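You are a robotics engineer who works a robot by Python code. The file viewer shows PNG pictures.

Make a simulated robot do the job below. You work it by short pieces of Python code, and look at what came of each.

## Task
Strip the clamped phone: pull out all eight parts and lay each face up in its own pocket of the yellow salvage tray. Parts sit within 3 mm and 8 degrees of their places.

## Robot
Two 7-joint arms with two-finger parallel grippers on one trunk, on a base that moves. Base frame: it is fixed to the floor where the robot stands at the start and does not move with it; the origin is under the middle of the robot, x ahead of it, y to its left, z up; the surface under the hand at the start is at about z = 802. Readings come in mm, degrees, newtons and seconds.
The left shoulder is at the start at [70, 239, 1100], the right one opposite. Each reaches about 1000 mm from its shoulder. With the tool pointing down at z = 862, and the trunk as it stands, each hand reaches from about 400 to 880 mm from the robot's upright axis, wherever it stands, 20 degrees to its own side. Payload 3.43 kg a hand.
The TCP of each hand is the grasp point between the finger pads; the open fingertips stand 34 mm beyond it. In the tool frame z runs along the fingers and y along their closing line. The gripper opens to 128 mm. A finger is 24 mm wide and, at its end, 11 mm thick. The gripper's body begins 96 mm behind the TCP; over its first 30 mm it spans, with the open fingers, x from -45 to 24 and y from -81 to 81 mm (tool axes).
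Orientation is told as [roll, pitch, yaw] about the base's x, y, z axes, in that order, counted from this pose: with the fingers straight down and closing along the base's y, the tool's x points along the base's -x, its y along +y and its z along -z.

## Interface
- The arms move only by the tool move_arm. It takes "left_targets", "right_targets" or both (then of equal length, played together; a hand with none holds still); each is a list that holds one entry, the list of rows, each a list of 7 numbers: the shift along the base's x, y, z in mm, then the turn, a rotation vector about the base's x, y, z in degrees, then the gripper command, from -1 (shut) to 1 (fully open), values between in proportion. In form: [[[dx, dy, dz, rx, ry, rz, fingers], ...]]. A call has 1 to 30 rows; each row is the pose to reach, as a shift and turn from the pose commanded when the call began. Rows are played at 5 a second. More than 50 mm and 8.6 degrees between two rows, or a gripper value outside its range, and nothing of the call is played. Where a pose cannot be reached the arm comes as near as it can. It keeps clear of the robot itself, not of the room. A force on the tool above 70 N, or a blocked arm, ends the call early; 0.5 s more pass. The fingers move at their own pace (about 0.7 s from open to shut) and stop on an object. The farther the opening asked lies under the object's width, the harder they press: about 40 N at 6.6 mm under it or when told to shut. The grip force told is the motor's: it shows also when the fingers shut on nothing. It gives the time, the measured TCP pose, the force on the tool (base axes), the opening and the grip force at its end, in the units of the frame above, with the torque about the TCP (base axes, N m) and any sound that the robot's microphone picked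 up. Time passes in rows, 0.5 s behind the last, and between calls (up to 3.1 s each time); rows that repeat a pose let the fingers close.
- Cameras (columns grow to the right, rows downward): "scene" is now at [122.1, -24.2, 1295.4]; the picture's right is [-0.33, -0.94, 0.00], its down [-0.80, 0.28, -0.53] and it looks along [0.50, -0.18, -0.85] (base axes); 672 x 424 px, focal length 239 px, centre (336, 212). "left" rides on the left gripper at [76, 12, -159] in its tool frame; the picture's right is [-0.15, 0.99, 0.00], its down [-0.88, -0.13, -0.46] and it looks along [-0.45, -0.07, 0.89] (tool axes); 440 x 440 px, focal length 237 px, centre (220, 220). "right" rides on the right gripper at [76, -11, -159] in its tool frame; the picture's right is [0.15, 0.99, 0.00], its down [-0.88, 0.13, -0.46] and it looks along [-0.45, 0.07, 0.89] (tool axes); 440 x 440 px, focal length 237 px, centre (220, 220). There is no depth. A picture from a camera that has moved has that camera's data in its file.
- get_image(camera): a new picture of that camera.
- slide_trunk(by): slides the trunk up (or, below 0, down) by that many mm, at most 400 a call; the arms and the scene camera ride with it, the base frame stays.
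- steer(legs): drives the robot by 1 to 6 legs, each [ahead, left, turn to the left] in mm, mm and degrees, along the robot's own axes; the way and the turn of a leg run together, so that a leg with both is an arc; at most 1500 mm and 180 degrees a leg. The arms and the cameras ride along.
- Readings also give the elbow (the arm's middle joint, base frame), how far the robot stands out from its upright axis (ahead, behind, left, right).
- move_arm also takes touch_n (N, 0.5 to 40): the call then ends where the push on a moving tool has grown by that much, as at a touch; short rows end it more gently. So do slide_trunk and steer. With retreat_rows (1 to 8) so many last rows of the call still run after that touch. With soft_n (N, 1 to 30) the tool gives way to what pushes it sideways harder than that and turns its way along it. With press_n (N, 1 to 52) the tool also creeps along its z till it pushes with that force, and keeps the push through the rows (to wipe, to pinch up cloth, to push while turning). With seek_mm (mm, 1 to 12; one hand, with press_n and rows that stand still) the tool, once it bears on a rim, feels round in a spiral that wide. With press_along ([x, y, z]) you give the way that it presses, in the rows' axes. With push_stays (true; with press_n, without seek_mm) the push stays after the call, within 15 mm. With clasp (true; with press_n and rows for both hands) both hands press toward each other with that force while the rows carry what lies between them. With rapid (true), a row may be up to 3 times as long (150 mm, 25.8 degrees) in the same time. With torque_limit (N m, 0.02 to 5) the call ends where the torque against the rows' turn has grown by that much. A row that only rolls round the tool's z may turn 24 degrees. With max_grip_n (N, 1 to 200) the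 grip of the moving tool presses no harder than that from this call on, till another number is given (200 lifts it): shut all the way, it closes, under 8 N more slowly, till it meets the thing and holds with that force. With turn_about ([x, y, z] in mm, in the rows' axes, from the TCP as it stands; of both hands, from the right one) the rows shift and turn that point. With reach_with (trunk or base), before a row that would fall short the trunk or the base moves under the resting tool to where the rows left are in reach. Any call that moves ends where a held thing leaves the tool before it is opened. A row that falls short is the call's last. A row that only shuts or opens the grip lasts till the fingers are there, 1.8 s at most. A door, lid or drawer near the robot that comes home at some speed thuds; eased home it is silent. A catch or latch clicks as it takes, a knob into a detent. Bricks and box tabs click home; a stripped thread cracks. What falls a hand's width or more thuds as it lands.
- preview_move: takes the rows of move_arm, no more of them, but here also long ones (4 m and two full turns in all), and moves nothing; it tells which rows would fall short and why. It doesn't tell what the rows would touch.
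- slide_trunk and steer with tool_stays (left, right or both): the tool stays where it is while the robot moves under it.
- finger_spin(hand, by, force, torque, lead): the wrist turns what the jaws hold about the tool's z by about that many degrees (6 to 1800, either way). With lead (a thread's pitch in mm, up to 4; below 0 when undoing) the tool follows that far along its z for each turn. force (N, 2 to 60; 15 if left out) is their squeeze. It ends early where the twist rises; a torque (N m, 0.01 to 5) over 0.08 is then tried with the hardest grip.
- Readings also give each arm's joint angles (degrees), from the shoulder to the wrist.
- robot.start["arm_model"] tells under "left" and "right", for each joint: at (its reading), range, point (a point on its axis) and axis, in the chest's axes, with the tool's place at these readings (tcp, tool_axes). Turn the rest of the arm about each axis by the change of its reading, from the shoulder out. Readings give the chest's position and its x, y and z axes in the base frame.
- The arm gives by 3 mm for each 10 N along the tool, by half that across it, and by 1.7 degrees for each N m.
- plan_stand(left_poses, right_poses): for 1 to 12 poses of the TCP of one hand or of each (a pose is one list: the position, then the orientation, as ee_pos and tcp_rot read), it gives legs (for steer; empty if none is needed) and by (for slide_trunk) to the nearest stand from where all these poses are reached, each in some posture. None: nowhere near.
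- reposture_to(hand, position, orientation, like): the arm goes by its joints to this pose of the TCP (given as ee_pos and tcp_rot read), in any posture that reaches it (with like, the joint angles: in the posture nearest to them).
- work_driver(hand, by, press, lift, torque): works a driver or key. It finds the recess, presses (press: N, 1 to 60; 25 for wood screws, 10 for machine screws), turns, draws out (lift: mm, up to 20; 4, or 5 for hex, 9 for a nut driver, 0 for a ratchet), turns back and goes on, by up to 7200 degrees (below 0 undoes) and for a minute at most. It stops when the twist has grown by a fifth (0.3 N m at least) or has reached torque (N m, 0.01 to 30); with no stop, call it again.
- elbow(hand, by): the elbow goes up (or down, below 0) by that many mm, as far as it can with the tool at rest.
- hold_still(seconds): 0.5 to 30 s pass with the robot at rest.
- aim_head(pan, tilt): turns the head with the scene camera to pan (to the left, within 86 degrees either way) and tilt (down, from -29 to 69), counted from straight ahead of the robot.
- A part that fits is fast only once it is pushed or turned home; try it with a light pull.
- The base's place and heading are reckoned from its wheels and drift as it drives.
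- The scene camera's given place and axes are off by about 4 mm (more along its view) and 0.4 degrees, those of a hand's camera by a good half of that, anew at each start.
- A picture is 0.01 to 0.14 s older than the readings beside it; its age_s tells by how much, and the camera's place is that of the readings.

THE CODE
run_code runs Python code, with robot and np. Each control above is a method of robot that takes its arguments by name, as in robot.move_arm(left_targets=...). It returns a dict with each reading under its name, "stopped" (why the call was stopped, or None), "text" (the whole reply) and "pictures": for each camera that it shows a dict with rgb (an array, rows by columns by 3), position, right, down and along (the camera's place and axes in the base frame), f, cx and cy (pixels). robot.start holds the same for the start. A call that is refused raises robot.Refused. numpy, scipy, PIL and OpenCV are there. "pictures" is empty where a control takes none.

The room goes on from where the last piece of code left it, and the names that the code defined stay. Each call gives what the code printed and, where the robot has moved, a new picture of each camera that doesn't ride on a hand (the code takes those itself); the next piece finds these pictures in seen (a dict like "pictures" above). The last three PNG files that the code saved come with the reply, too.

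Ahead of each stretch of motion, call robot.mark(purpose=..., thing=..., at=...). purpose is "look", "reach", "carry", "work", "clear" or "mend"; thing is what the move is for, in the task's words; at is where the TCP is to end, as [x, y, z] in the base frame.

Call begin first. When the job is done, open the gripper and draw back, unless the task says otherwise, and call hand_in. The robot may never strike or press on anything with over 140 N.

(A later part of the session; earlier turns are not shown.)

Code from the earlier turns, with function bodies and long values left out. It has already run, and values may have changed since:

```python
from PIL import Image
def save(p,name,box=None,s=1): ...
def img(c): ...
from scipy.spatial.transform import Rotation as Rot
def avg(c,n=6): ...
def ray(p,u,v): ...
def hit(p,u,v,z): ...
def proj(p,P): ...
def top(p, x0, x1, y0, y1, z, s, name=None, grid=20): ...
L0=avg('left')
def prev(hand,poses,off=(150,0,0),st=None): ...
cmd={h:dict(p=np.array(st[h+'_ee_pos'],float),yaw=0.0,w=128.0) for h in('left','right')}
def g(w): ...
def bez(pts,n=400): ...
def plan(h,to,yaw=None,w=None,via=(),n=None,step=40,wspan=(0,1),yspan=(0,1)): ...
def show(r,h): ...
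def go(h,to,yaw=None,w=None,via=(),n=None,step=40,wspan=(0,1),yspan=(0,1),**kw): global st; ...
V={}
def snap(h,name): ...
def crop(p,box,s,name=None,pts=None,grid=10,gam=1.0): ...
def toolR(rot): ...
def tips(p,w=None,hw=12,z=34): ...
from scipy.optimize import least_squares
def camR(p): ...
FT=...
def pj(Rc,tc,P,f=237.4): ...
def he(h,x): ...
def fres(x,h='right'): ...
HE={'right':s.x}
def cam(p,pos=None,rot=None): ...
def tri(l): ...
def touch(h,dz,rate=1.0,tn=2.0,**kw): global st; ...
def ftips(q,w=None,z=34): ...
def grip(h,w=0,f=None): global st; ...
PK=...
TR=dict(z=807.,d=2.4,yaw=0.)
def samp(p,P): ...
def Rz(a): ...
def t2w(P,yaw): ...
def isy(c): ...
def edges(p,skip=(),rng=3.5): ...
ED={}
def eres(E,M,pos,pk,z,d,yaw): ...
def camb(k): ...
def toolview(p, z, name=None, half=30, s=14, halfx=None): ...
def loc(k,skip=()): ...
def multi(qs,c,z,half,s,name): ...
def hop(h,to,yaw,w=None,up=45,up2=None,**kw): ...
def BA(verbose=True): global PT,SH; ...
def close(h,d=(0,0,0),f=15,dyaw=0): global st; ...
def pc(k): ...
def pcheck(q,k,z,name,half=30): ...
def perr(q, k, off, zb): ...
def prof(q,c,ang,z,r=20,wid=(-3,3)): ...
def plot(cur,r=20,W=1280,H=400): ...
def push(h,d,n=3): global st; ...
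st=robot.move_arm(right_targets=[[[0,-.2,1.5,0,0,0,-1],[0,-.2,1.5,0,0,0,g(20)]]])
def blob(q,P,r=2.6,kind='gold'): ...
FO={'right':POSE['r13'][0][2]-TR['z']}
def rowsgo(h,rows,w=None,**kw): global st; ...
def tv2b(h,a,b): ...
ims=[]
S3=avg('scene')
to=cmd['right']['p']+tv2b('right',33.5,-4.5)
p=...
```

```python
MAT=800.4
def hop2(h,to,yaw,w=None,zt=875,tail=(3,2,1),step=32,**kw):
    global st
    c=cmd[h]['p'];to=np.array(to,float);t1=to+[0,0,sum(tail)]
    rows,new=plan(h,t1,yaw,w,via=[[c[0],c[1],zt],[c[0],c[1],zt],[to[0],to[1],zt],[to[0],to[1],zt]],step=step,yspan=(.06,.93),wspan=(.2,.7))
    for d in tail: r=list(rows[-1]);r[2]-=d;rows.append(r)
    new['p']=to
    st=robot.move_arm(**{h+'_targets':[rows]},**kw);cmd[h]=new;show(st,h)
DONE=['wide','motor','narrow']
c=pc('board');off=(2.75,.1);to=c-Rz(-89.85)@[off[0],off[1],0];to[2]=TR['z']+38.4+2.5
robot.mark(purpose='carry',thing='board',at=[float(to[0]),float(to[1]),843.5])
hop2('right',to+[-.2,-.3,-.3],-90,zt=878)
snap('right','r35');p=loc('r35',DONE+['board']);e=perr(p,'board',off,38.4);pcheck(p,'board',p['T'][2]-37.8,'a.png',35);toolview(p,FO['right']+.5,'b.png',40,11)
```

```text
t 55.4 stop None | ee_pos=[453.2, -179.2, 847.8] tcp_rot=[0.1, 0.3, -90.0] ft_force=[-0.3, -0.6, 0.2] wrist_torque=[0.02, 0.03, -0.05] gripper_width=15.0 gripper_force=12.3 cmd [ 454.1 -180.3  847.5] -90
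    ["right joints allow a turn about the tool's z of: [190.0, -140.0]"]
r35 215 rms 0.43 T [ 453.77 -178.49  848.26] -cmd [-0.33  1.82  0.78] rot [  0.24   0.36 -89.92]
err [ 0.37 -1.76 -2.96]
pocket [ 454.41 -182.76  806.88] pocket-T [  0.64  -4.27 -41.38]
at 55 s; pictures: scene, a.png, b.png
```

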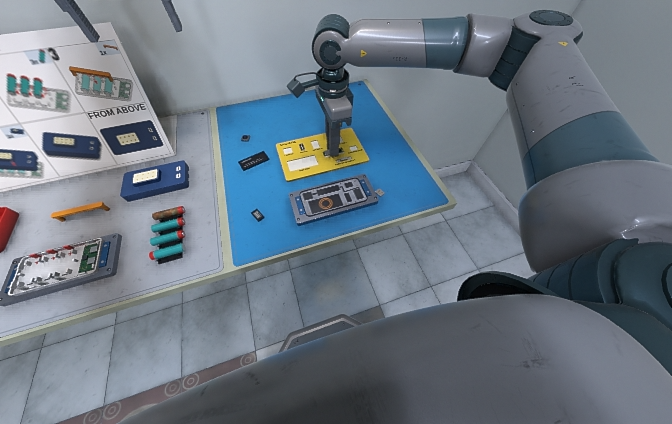

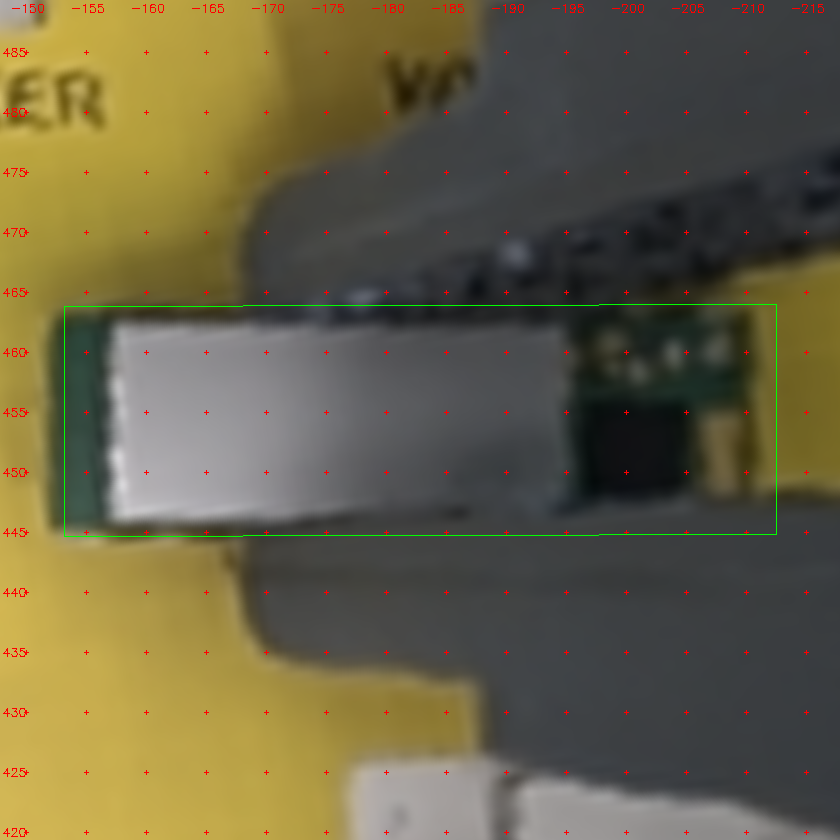

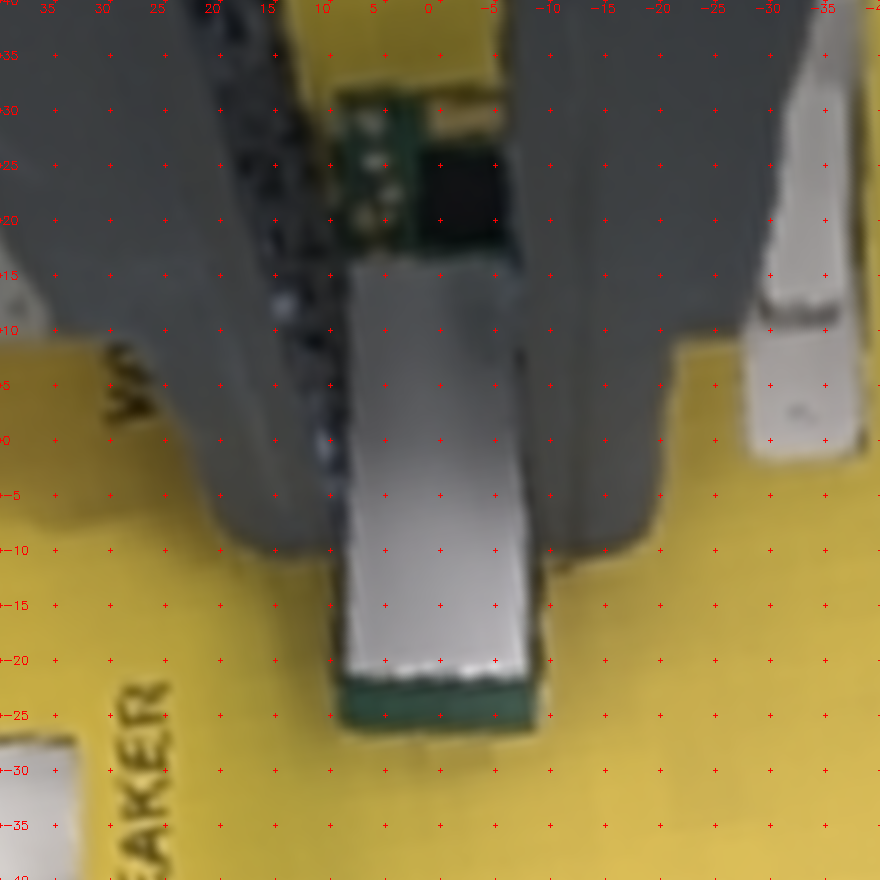

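```python
NS=[100]
def look(h,k):
    NS[0]+=1;n=h[0]+str(NS[0]);snap(h,n);q=loc(n,DONE+[k]);ED.pop(n);return q
def seat(h,k,off,zb,p,tol=.33,gain=.7):
    e=perr(p,k,off,zb)
    for i in range(3):
        if np.abs(e[:2]).max()<tol and e[2]>-1.6: break
        d=np.r_[e[:2]*gain,min(0,e[2]+.9)];rowsgo(h,[d*.6,d]);p=look(h,k);e=perr(p,k,off,zb)
    if np.abs(e[:2]).max()<tol:
        d=np.r_[e[:2]*.4,-(p['T'][2]-FO[h]-TR['z']-.35)];rowsgo(h,[d*.5,d]);p=look(h,k);e=perr(p,k,off,zb)
    print('tips over tray',p['T'][2]-FO[h]-TR['z']);return p
p=seat('right','board',(2.95,.1),38.4,p);pcheck(p,'board',p['T'][2]-37.8,'a.png',35)
```

```text
err [ 0.37 -1.56 -2.96]
t 57.2 stop None | ee_pos=[454.4, -181.0, 845.5] tcp_rot=[0.2, 0.0, -90.0] ft_force=[0.0, 0.0, 0.1] wrist_torque=[-0.01, 0.03, -0.01] gripper_width=15.0 gripper_force=12.3 cmd [ 454.4 -181.4  845.4] -90
    ["right joints allow a turn about the tool's z of: [190.0, -140.0]"]
r101 210 rms 0.43 T [ 454.15 -179.87  845.46] -cmd [-0.22  1.54  0.03] rot [  0.3    0.04 -89.9 ]
err [-0.04  0.03 -0.17]
t 58.2 stop None | ee_pos=[453.6, -180.1, 843.4] tcp_rot=[-0.2, 0.1, -90.0] ft_force=[-0.6, -0.1, -1.4] wrist_torque=[-0.01, -0.04, 0.02] gripper_width=15.0 gripper_force=11.5 cmd [ 454.4 -181.4  843.6] -90
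    ["right joints allow a turn about the tool's z of: [190.0, -140.0]"]
r102 208 rms 0.42 T [ 454.19 -179.88  844.31] -cmd [-0.16  1.51  0.68] rot [ -0.01   0.11 -89.93]
err [ 0.13 -0.    0.98]
tips over tray 0.9932751278076921
pocket [ 454.41 -182.76  806.88] pocket-T [  0.22  -2.88 -37.42]
at 58 s; pictures: scene, a.png
```

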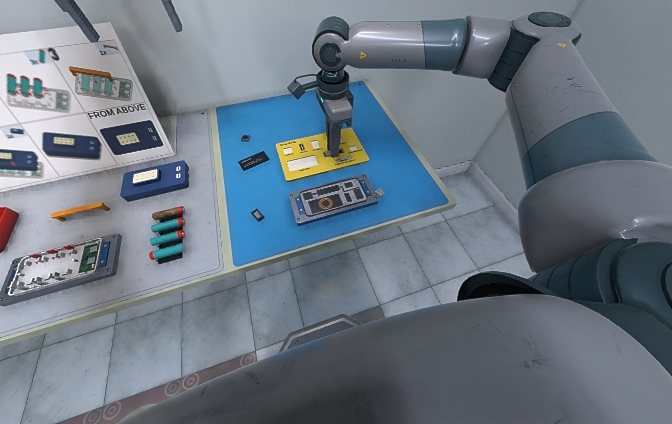

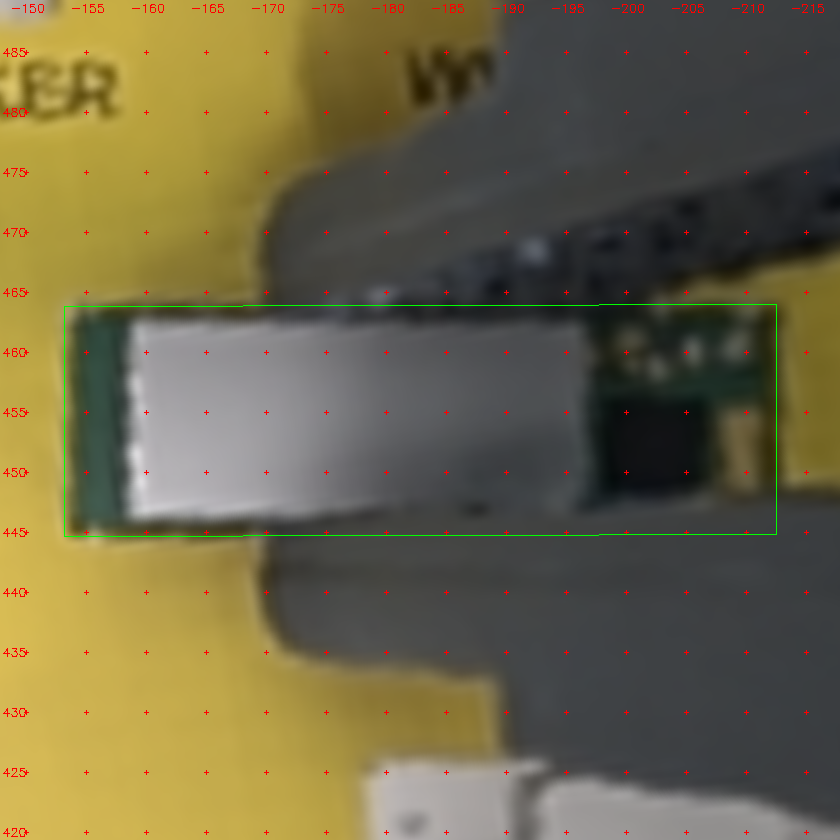

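```python
robot.mark(purpose='clear',thing='board',at=[454,-180,844])
grip('right',23)
p=look('right','board');pcheck(p,'board',805.4,'a.png',35);DONE.append('board')
to=np.array([286.5,-250.4,856])+Rz(-67)@[7.5,0,0]
robot.mark(purpose='reach',thing='SIM reader',at=[float(to[0]),float(to[1]),838.5])
hop2('right',to,-67,27,zt=885,tail=(3,2))
p=look('right','x');toolview(p,p['T'][2]-804.8,'b.png');save(p,'c.png',None,2)
```

```text
t 58.7 stop None | ee_pos=[453.5, -180.1, 843.4] tcp_rot=[-0.2, 0.1, -90.0] ft_force=[-0.5, -0.3, 1.1] wrist_torque=[-0.03, 0.04, 0.0] gripper_width=23.1 gripper_force=0.0 cmd [ 454.4 -181.4  843.6] -90
    ["right joints allow a turn about the tool's z of: [190.0, -140.0]"]
r103 218 rms 0.41 T [ 453.97 -179.85  844.3 ] -cmd [-0.38  1.54  0.67] rot [ -0.05   0.15 -89.94]
pocket [ 454.41 -182.76  806.88] pocket-T [  0.45  -2.91 -37.41]
t 61.8 stop None | ee_pos=[288.9, -256.6, 856.4] tcp_rot=[-0.1, 0.0, -67.0] ft_force=[0.2, 0.1, 0.0] wrist_torque=[0.02, -0.01, 0.01] gripper_width=26.3 gripper_force=0.0 cmd [ 289.4 -257.3  856. ] -67
    ["right joints allow a turn about the tool's z of: [200.0, -130.0]"]
r104 44 rms 0.25 T [ 289.4  -256.52  856.13] -cmd [-0.04  0.78  0.13] rot [ -0.02  -0.12 -66.87]
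at 62 s; pictures: scene, a.png, b.png, c.png
```

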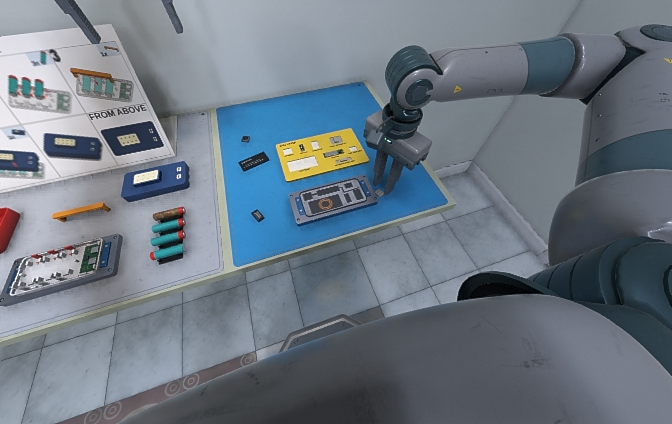

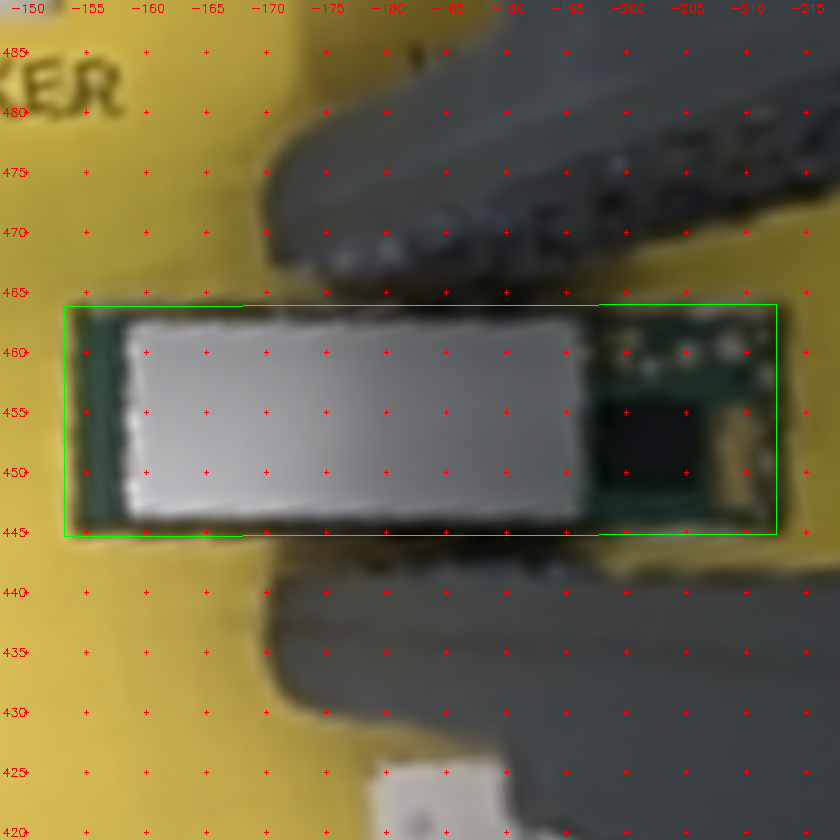

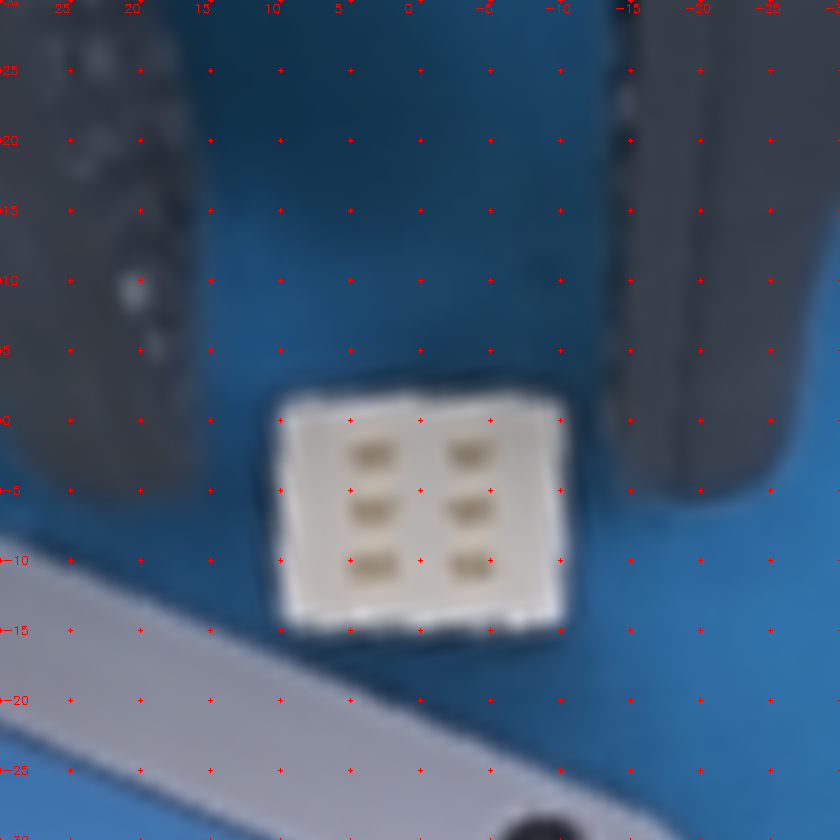

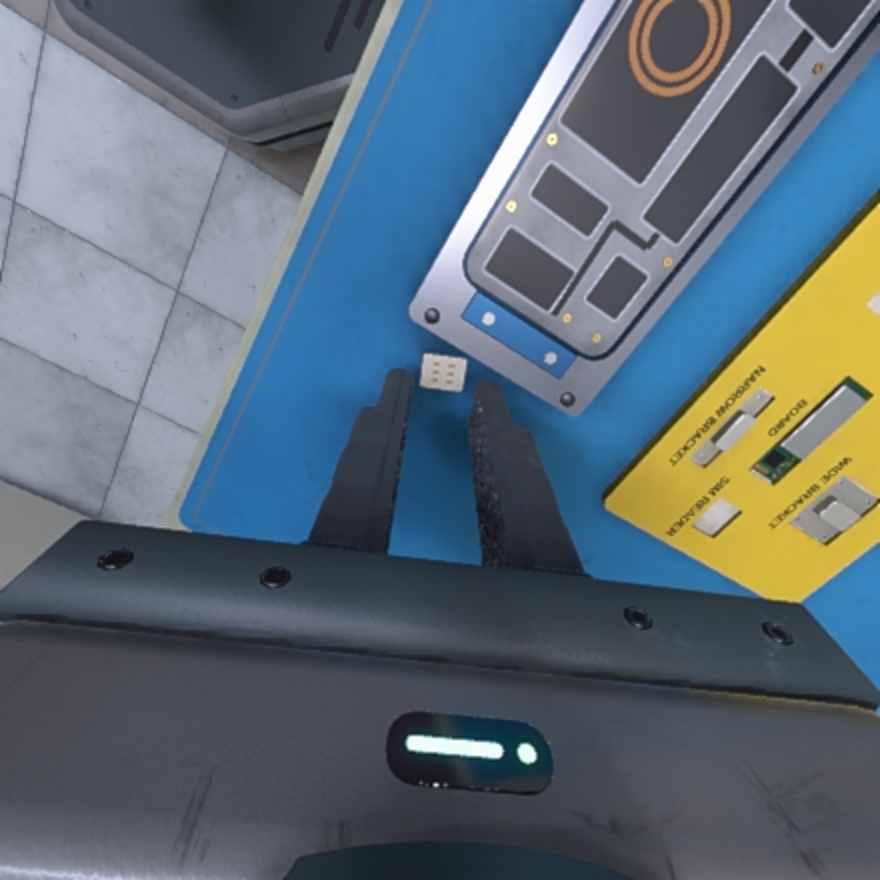

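```python
dz=MAT+FO['right']+1.3-p['T'][2];d=tv2b('right',1.2,-.3)
rowsgo('right',[d*.7+[0,0,dz*.2],d+[0,0,dz*.48],d+[0,0,dz*.74],d+[0,0,dz*.92],d+[0,0,dz]],touch_n=4)
p=look('right','x');toolview(p,p['T'][2]-804.8,'a.png')
if not st['stopped'] and p['T'][2]<839.3:
    close('right',f=15)
    p=look('right','x');toolview(p,p['T'][2]-804.8,'b.png')
```

```text
t 63.2 stop None | ee_pos=[290.0, -258.7, 838.9] tcp_rot=[0.0, 0.0, -66.9] ft_force=[0.2, -0.6, 0.4] wrist_torque=[-0.01, 0.02, -0.02] gripper_width=26.3 gripper_force=0.1 cmd [ 289.6 -258.5  838. ] -67
    ["right joints allow a turn about the tool's z of: [200.0, -130.0]"]
r105 38 rms 0.51 T [ 289.74 -258.1   838.56] -cmd [0.12 0.43 0.56] rot [  0.03  -0.06 -66.77]
t 64.4 stop None | ee_pos=[290.3, -259.0, 838.8] tcp_rot=[0.0, 0.0, -67.0] ft_force=[-1.0, 0.6, 1.4] wrist_torque=[-0.01, -0.02, 0.0] gripper_width=18.9 gripper_force=12.0 cmd [ 289.6 -258.5  838. ] -67
    ["right joints allow a turn about the tool's z of: [200.0, -130.0]"]
r106 36 rms 0.37 T [ 289.93 -258.11  838.36] -cmd [0.31 0.42 0.36] rot [ -0.08   0.07 -66.86]
at 64 s; pictures: scene, a.png, b.png
```

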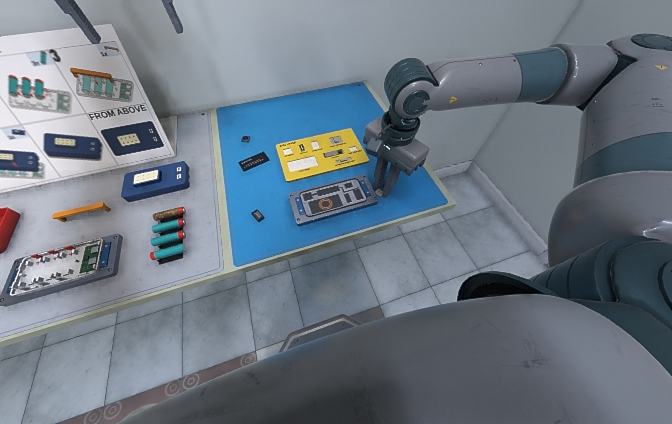

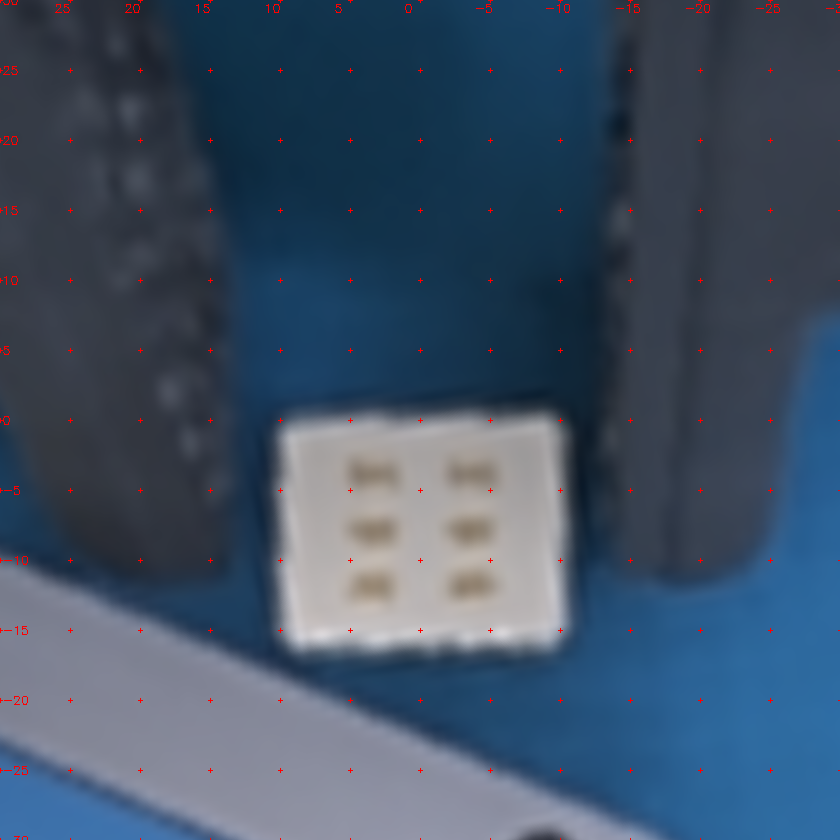

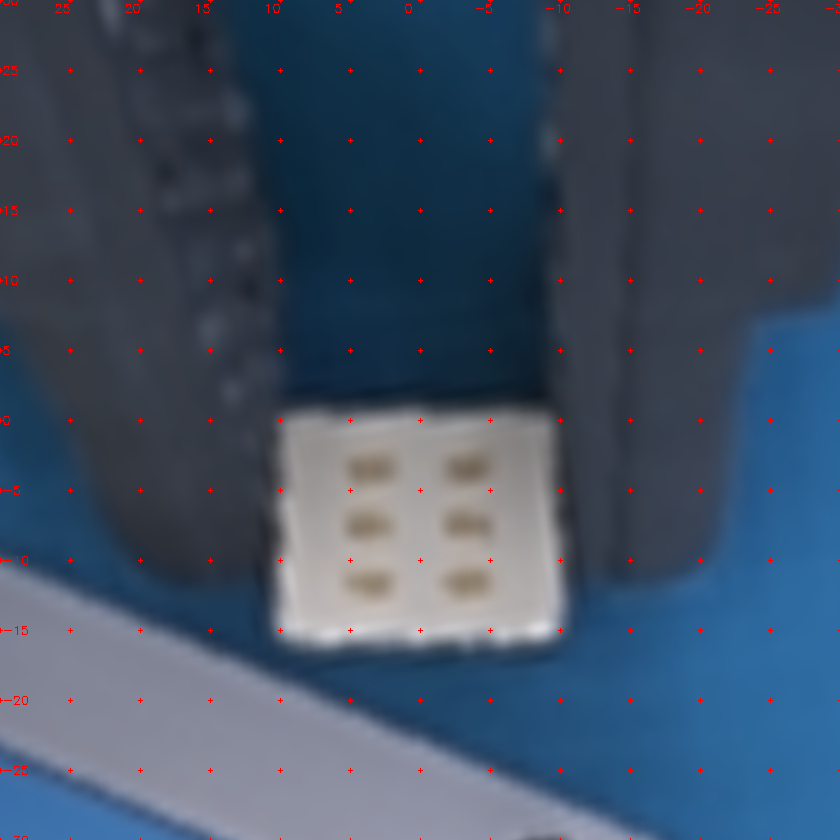

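```python
c=pc('sim');off=(-7.6,.1);to=c-[off[0],off[1],0];to[2]=TR['z']+38+2.5
robot.mark(purpose='carry',thing='SIM reader',at=[float(to[0]),float(to[1]),843.5])
hop2('right',to+[.2,-.5,-.2],0,zt=885)
p=look('right','sim');e=perr(p,'sim',off,38);pcheck(p,'sim',p['T'][2]-33.3,'a.png');toolview(p,33.56,'b.png')
```

```text
t 68.6 stop None | ee_pos=[462.4, -242.2, 846.8] tcp_rot=[0.0, 0.1, 0.0] ft_force=[0.1, 1.2, 0.2] wrist_torque=[0.01, 0.0, 0.02] gripper_width=18.9 gripper_force=11.9 cmd [ 462.4 -243.3  847.2] 0
    ["right joints allow a turn about the tool's z of: [290.0, -50.0]"]
r107 192 rms 0.31 T [ 461.99 -242.5   847.51] -cmd [-0.39  0.79  0.33] rot [ 0.06  0.11 -0.06]
err [ 0.27 -0.34 -2.64]
pocket [ 454.58 -242.7   806.88] pocket-T [ -7.41  -0.19 -40.63]
at 69 s; pictures: scene, a.png, b.png
```

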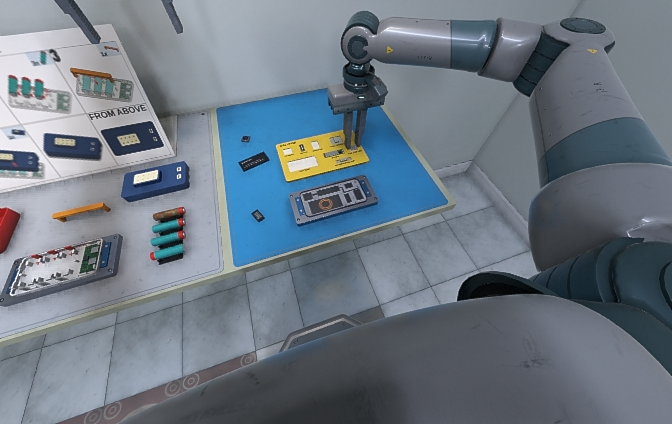

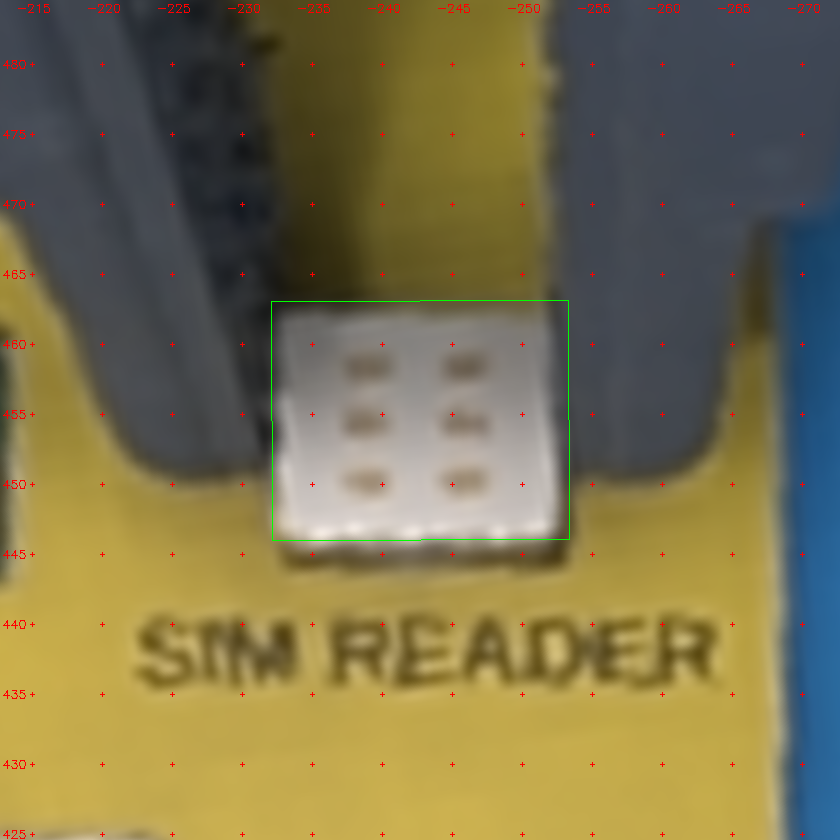

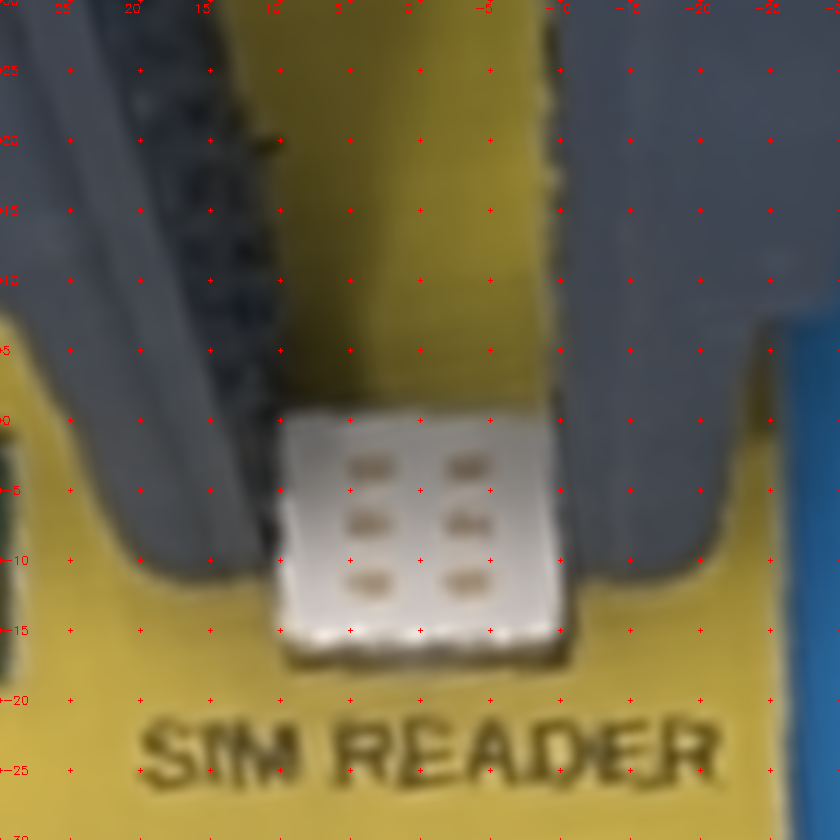

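```python
p=seat('right','sim',off,38,p);pcheck(p,'sim',p['T'][2]-33.3,'a.png')
l=snap('left','l2')
Image.fromarray(np.hstack([crop(l,(125,180,170,235),14,gam=.7),crop(l,(280,160,325,215),14,gam=.7)])).save('b.png')
print(st['left_ee_pos'],cmd['left'])
```

```text
err [ 0.27 -0.34 -2.64]
t 69.2 stop None | ee_pos=[462.4, -243.4, 845.2] tcp_rot=[0.1, 0.2, 0.0] ft_force=[-1.0, -0.2, 0.1] wrist_torque=[0.01, 0.02, 0.02] gripper_width=18.9 gripper_force=12.1 cmd [ 462.6 -243.5  845.4] 0
    ["right joints allow a turn about the tool's z of: [290.0, -50.0]"]
r108 194 rms 0.33 T [ 462.2  -242.54  845.99] -cmd [-0.37  0.99  0.54] rot [ 0.14  0.28 -0.06]
err [ 0.17 -0.36 -1.14]
t 70.4 stop None | ee_pos=[462.2, -243.9, 844.7] tcp_rot=[0.1, 0.0, 0.0] ft_force=[-0.4, -0.7, 0.0] wrist_torque=[0.0, -0.01, 0.0] gripper_width=18.9 gripper_force=12.1 cmd [ 462.7 -243.8  845.2] 0
    ["right joints allow a turn about the tool's z of: [290.0, -50.0]"]
r109 190 rms 0.34 T [ 462.01 -243.05  845.34] -cmd [-0.67  0.73  0.14] rot [ 0.13  0.03 -0.05]
err [ 0.19  0.16 -0.47]
t 71.1 stop None | ee_pos=[461.9, -243.9, 844.0] tcp_rot=[0.1, 0.0, 0.0] ft_force=[-0.5, -0.3, 0.3] wrist_torque=[-0.03, 0.02, -0.02] gripper_width=18.9 gripper_force=12.0 cmd [ 462.8 -243.7  843.5] 0
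    ["right joints allow a turn about the tool's z of: [290.0, -50.0]"]
r110 189 rms 0.38 T [ 462.03 -243.27  844.44] -cmd [-0.73  0.45  0.92] rot [ 0.14  0.01 -0.03]
err [0.16 0.38 0.44]
tips over tray 1.1273492206870515
pocket [ 454.58 -242.7   806.88] pocket-T [ -7.45   0.58 -37.56]
[570.4, 154.3, 1129.1] {'p': array([ 569. ,  152.7, 1127.2]), 'yaw': 0.0, 'w': 128.0}
at 71 s; pictures: scene, a.png, b.png
```

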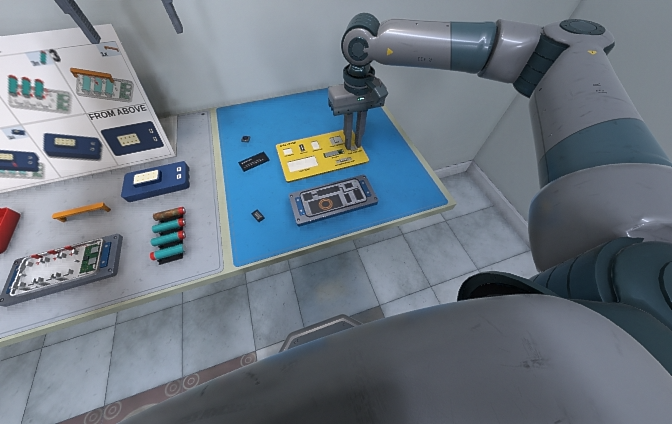

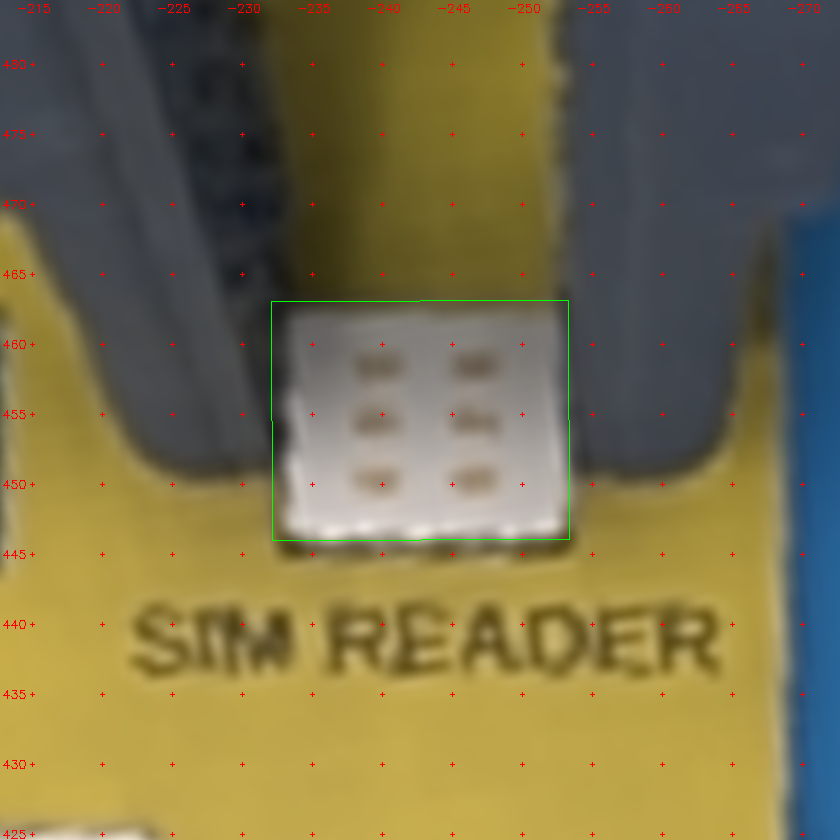

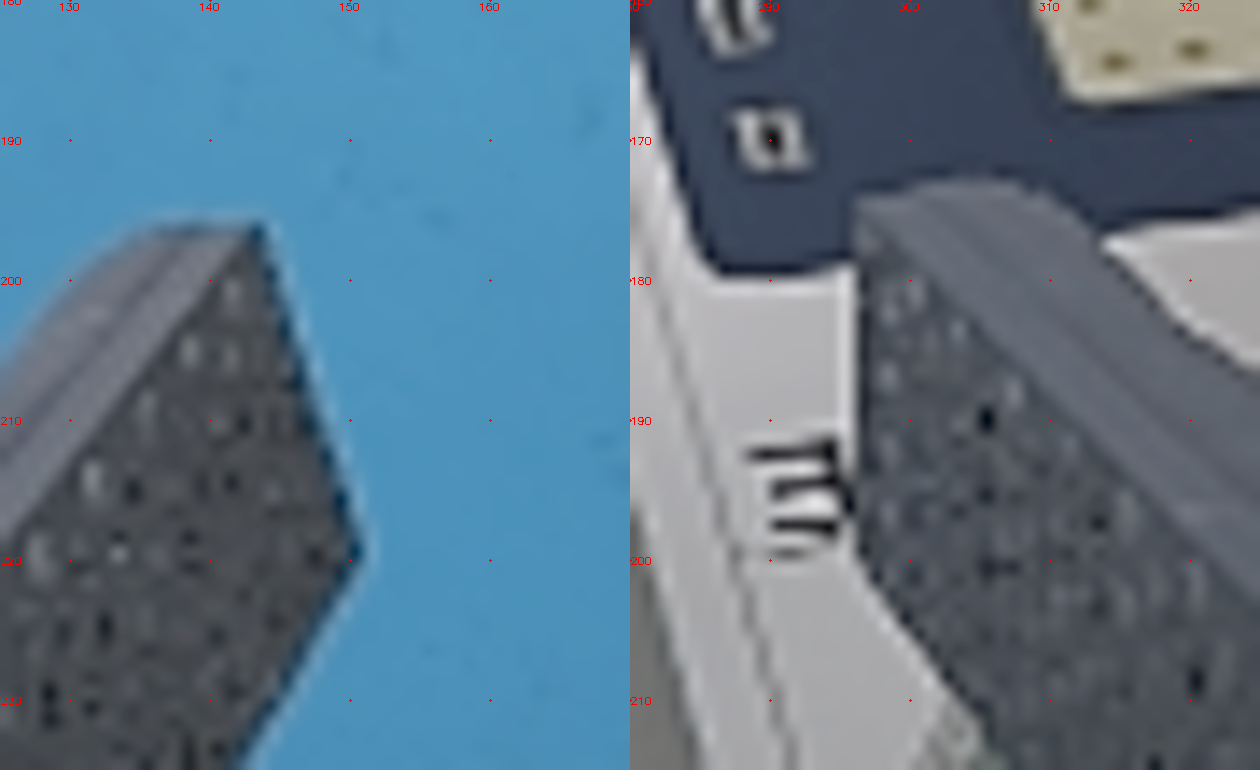

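```python
robot.mark(purpose='clear',thing='SIM reader',at=[462,-243,843.5])
rowsgo('right',[[0,.15,-.5,0],[0,.15,-.5,27]])
p=look('right','sim');pcheck(p,'sim',TR['z']-TR['d']+4.6,'a.png');DONE.append('sim');pR=p
FT['left']=[(127.9,-1,1,143.8,195.9),(127.9,-1,-1,151.4,219.7),(127.9,1,1,296.2,174.2),(127.9,1,-1,296.2,199.8)]
cmd['left']['p']=np.array([570.,153.6,1128.3]);V['l2']['cmd']=cmd['left']['p'].copy()
HE['left']=least_squares(lambda x:fres(x,'left'),[0,0,0,0,0,0,11.2,0]).x;print(HE['left'].round(2))
def calL(ks):
    base={k:cam(V[k]) for k in ks};pk=np.array(list(PK.values()))
    def f(x):
        H=x[:8];ps=x[11:].reshape(-1,6);Rc,tc=he('left',H);r=[fres(H,'left'),x[8:11]/1.0,(ps[:,:3]/.6).ravel(),(ps[:,3:]/.1).ravel()]
        for k,q in zip(ks,ps):
            Rm=Rot.from_rotvec(np.radians(q[3:])).as_matrix()@base[k]['Rm'];r.append(eres(ED[k],Rm@Rc,base[k]['T']+x[8:11]+q[:3]+Rm@tc,pk,TR['z'],TR['d'],TR['yaw'])/.4)
        return np.concatenate(r)
    s=least_squares(f,np.r_[HE['left'],np.zeros(3+6*len(ks))],loss='soft_l1',f_scale=1.5);HE['left']=s.x[:8];print(s.x[:11].round(2),np.sqrt(np.mean(s.fun**2)))
loc('l2',DONE);calL(['l2']);q=loc('l2',DONE)
L0c=dict(L0);L0c.update(h='left',rot=np.array(robot.start['left_tcp_rot']),tcp=np.array(robot.start['left_ee_pos']),cmd=np.array(robot.start['left_ee_pos']));L0c=cam(L0c)
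multi([q,L0c,camb('r11')],(594,45),807,22,10,'b.png')
multi([q,camb('r11'),camb('r1')],(497,36),805,50,4.5,'c.png')
```

```text
t 72.1 stop None | ee_pos=[462.3, -243.5, 843.5] tcp_rot=[0.2, 0.1, -0.1] ft_force=[0.2, 0.3, -0.7] wrist_torque=[-0.02, 0.01, -0.02] gripper_width=27.3 gripper_force=0.1 cmd [ 462.8 -243.6  843. ] 0
    ["right joints allow a turn about the tool's z of: [290.0, -50.0]"]
r111 189 rms 0.36 T [ 462.54 -242.94  843.89] -cmd [-0.23  0.63  0.87] rot [ 0.22  0.15 -0.05]
pocket [ 454.58 -242.7   806.88] pocket-T [ -7.95   0.25 -37.01]
[-0.78 -1.14  2.52  0.   -0.06  0.08 11.5   0.53]
l2 202 rms 0.39 T [ 570.67  153.91 1129.12] -cmd [0.67 0.31 0.82] rot [ 0.1  -0.02  0.27]
[-0.34 -1.22  2.49 -0.11 -0.   -0.01 11.52  0.6   0.25  0.59  0.18] 0.3800268903843407
l2 202 rms 0.37 T [ 570.3   153.95 1129.06] -cmd [0.3  0.35 0.76] rot [0.11 0.03 0.19]
at 72 s; pictures: scene, a.png, b.png, c.png
```

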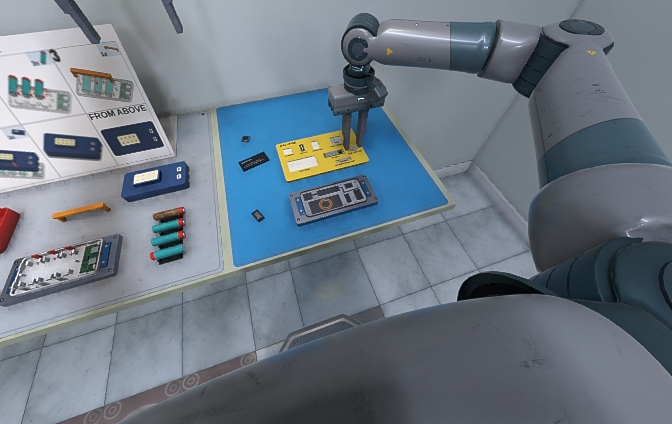

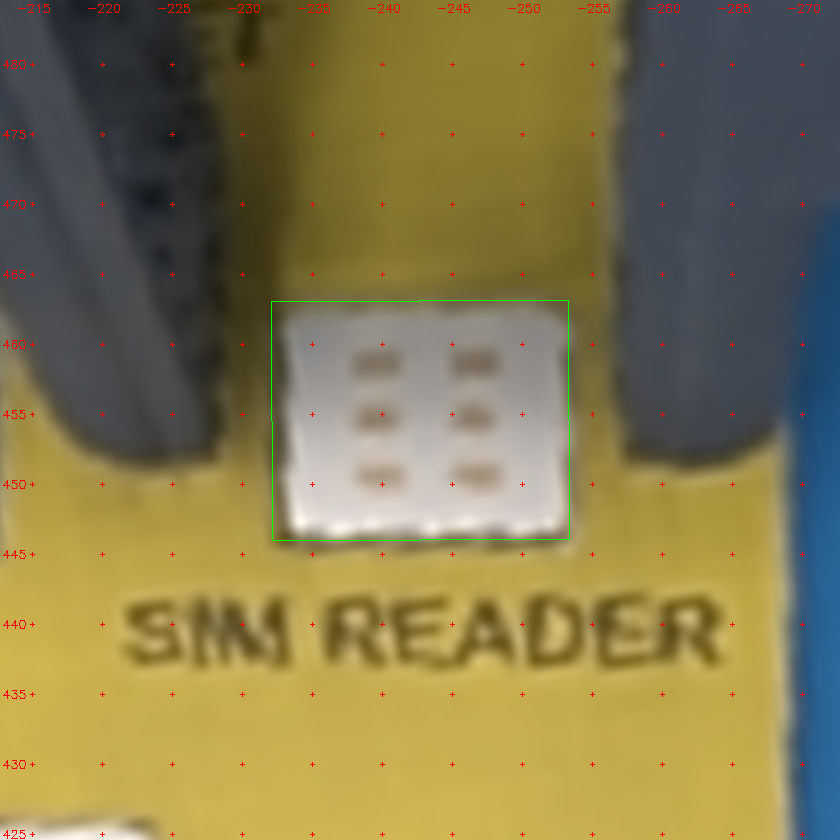

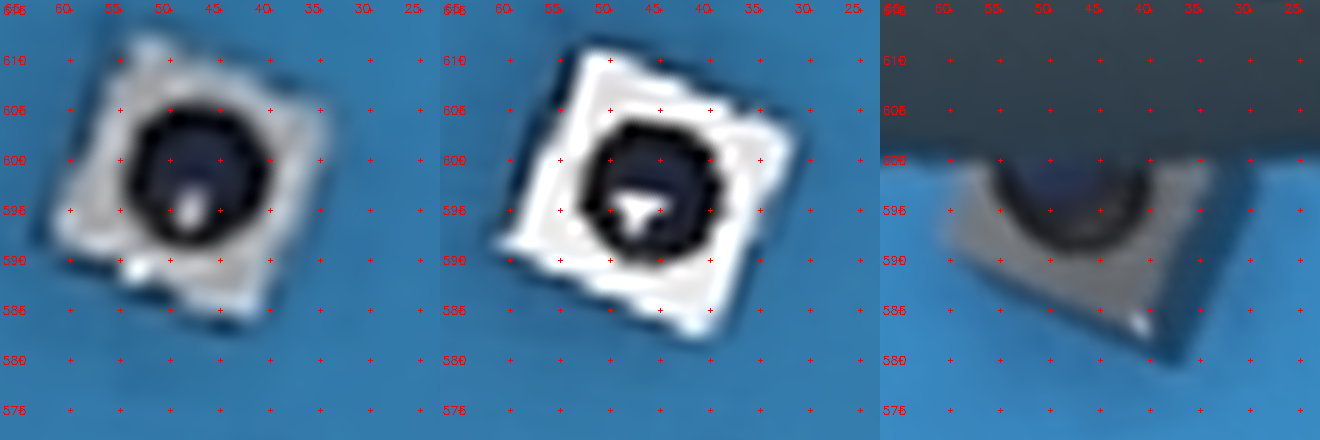

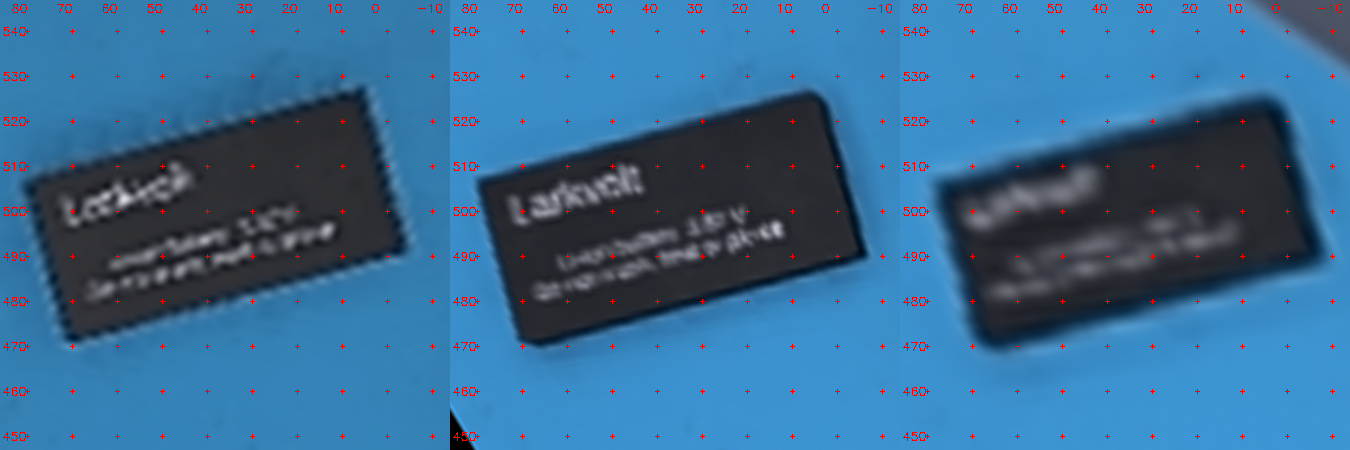

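```python
robot.mark(purpose='reach',thing='camera',at=[598,47.5,839])
cr=cmd['right']['p']
rl,nl=plan('left',[597.8,47.3,851],-21,36,via=[[590,60,1020],[597.8,47.3,920]],n=12,wspan=(0,.7),yspan=(0,.9))
rr,nr=plan('right',[410,-370,985],0,60,via=[cr+[0,0,50],cr+[0,0,100]],n=12,wspan=(.3,.9))
for d in(2,1): r_=list(rl[-1]);r_[2]-=d;rl.append(r_);rr.append(rr[-1])
print(robot.preview_move(left_targets=[rl],right_targets=[rr])['text'])
st=robot.move_arm(left_targets=[rl],right_targets=[rr]);cmd['left']=nl;cmd['right']=nr;show(st,'left');show(st,'right')
snap('left','l3');p=loc('l3',DONE);calL(['l2','l3']);p=loc('l3',DONE)
toolview(p,p['T'][2]-807,'a.png');save(p,'b.png',None,2)
snap('right','rP');q=loc('rP',DONE);top(q,380,550,-280,-25,806.9,4.6,'c.png',10)
```

```text
every row is in reach
t 75.9 stop None | ee_pos=[597.8, 48.1, 848.7] tcp_rot=[0.3, 0.1, -21.0] ft_force=[-0.1, 0.4, -0.3] wrist_torque=[-0.05, -0.02, 0.02] gripper_width=36.0 gripper_force=0.1 cmd [597.8  47.3 851. ] -21
    ["left joints allow a turn about the tool's z of: [20.0, -320.0]", "right joints allow a turn about the tool's z of: [300.0, -40.0]"]
t 75.9 stop None | ee_pos=[408.9, -368.8, 984.0] tcp_rot=[0.0, 0.5, -0.1] ft_force=[0.8, -0.1, 0.3] wrist_torque=[-0.01, 0.0, 0.01] gripper_width=60.1 gripper_force=0.1 cmd [ 410. -370.  985.] 0
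    ["left joints allow a turn about the tool's z of: [20.0, -320.0]", "right joints allow a turn about the tool's z of: [300.0, -40.0]"]
l3 54 rms 0.56 T [597.91  49.33 848.99] -cmd [ 0.11  2.03 -2.01] rot [  0.26   0.13 -20.92]
[-0.25 -1.17  2.57 -0.13 -0.01 -0.06 11.52  0.59  0.08  1.32 -0.1 ] 0.4043757069376329
l3 54 rms 0.56 T [597.85  49.34 848.96] -cmd [ 0.05  2.04 -2.04] rot [  0.26   0.13 -20.94]
rP 204 rms 0.53 T [ 410.22 -368.52  984.61] -cmd [ 0.22  1.48 -0.39] rot [ 0.04  0.45 -0.05]
at 76 s; pictures: scene, a.png, b.png, c.png
```

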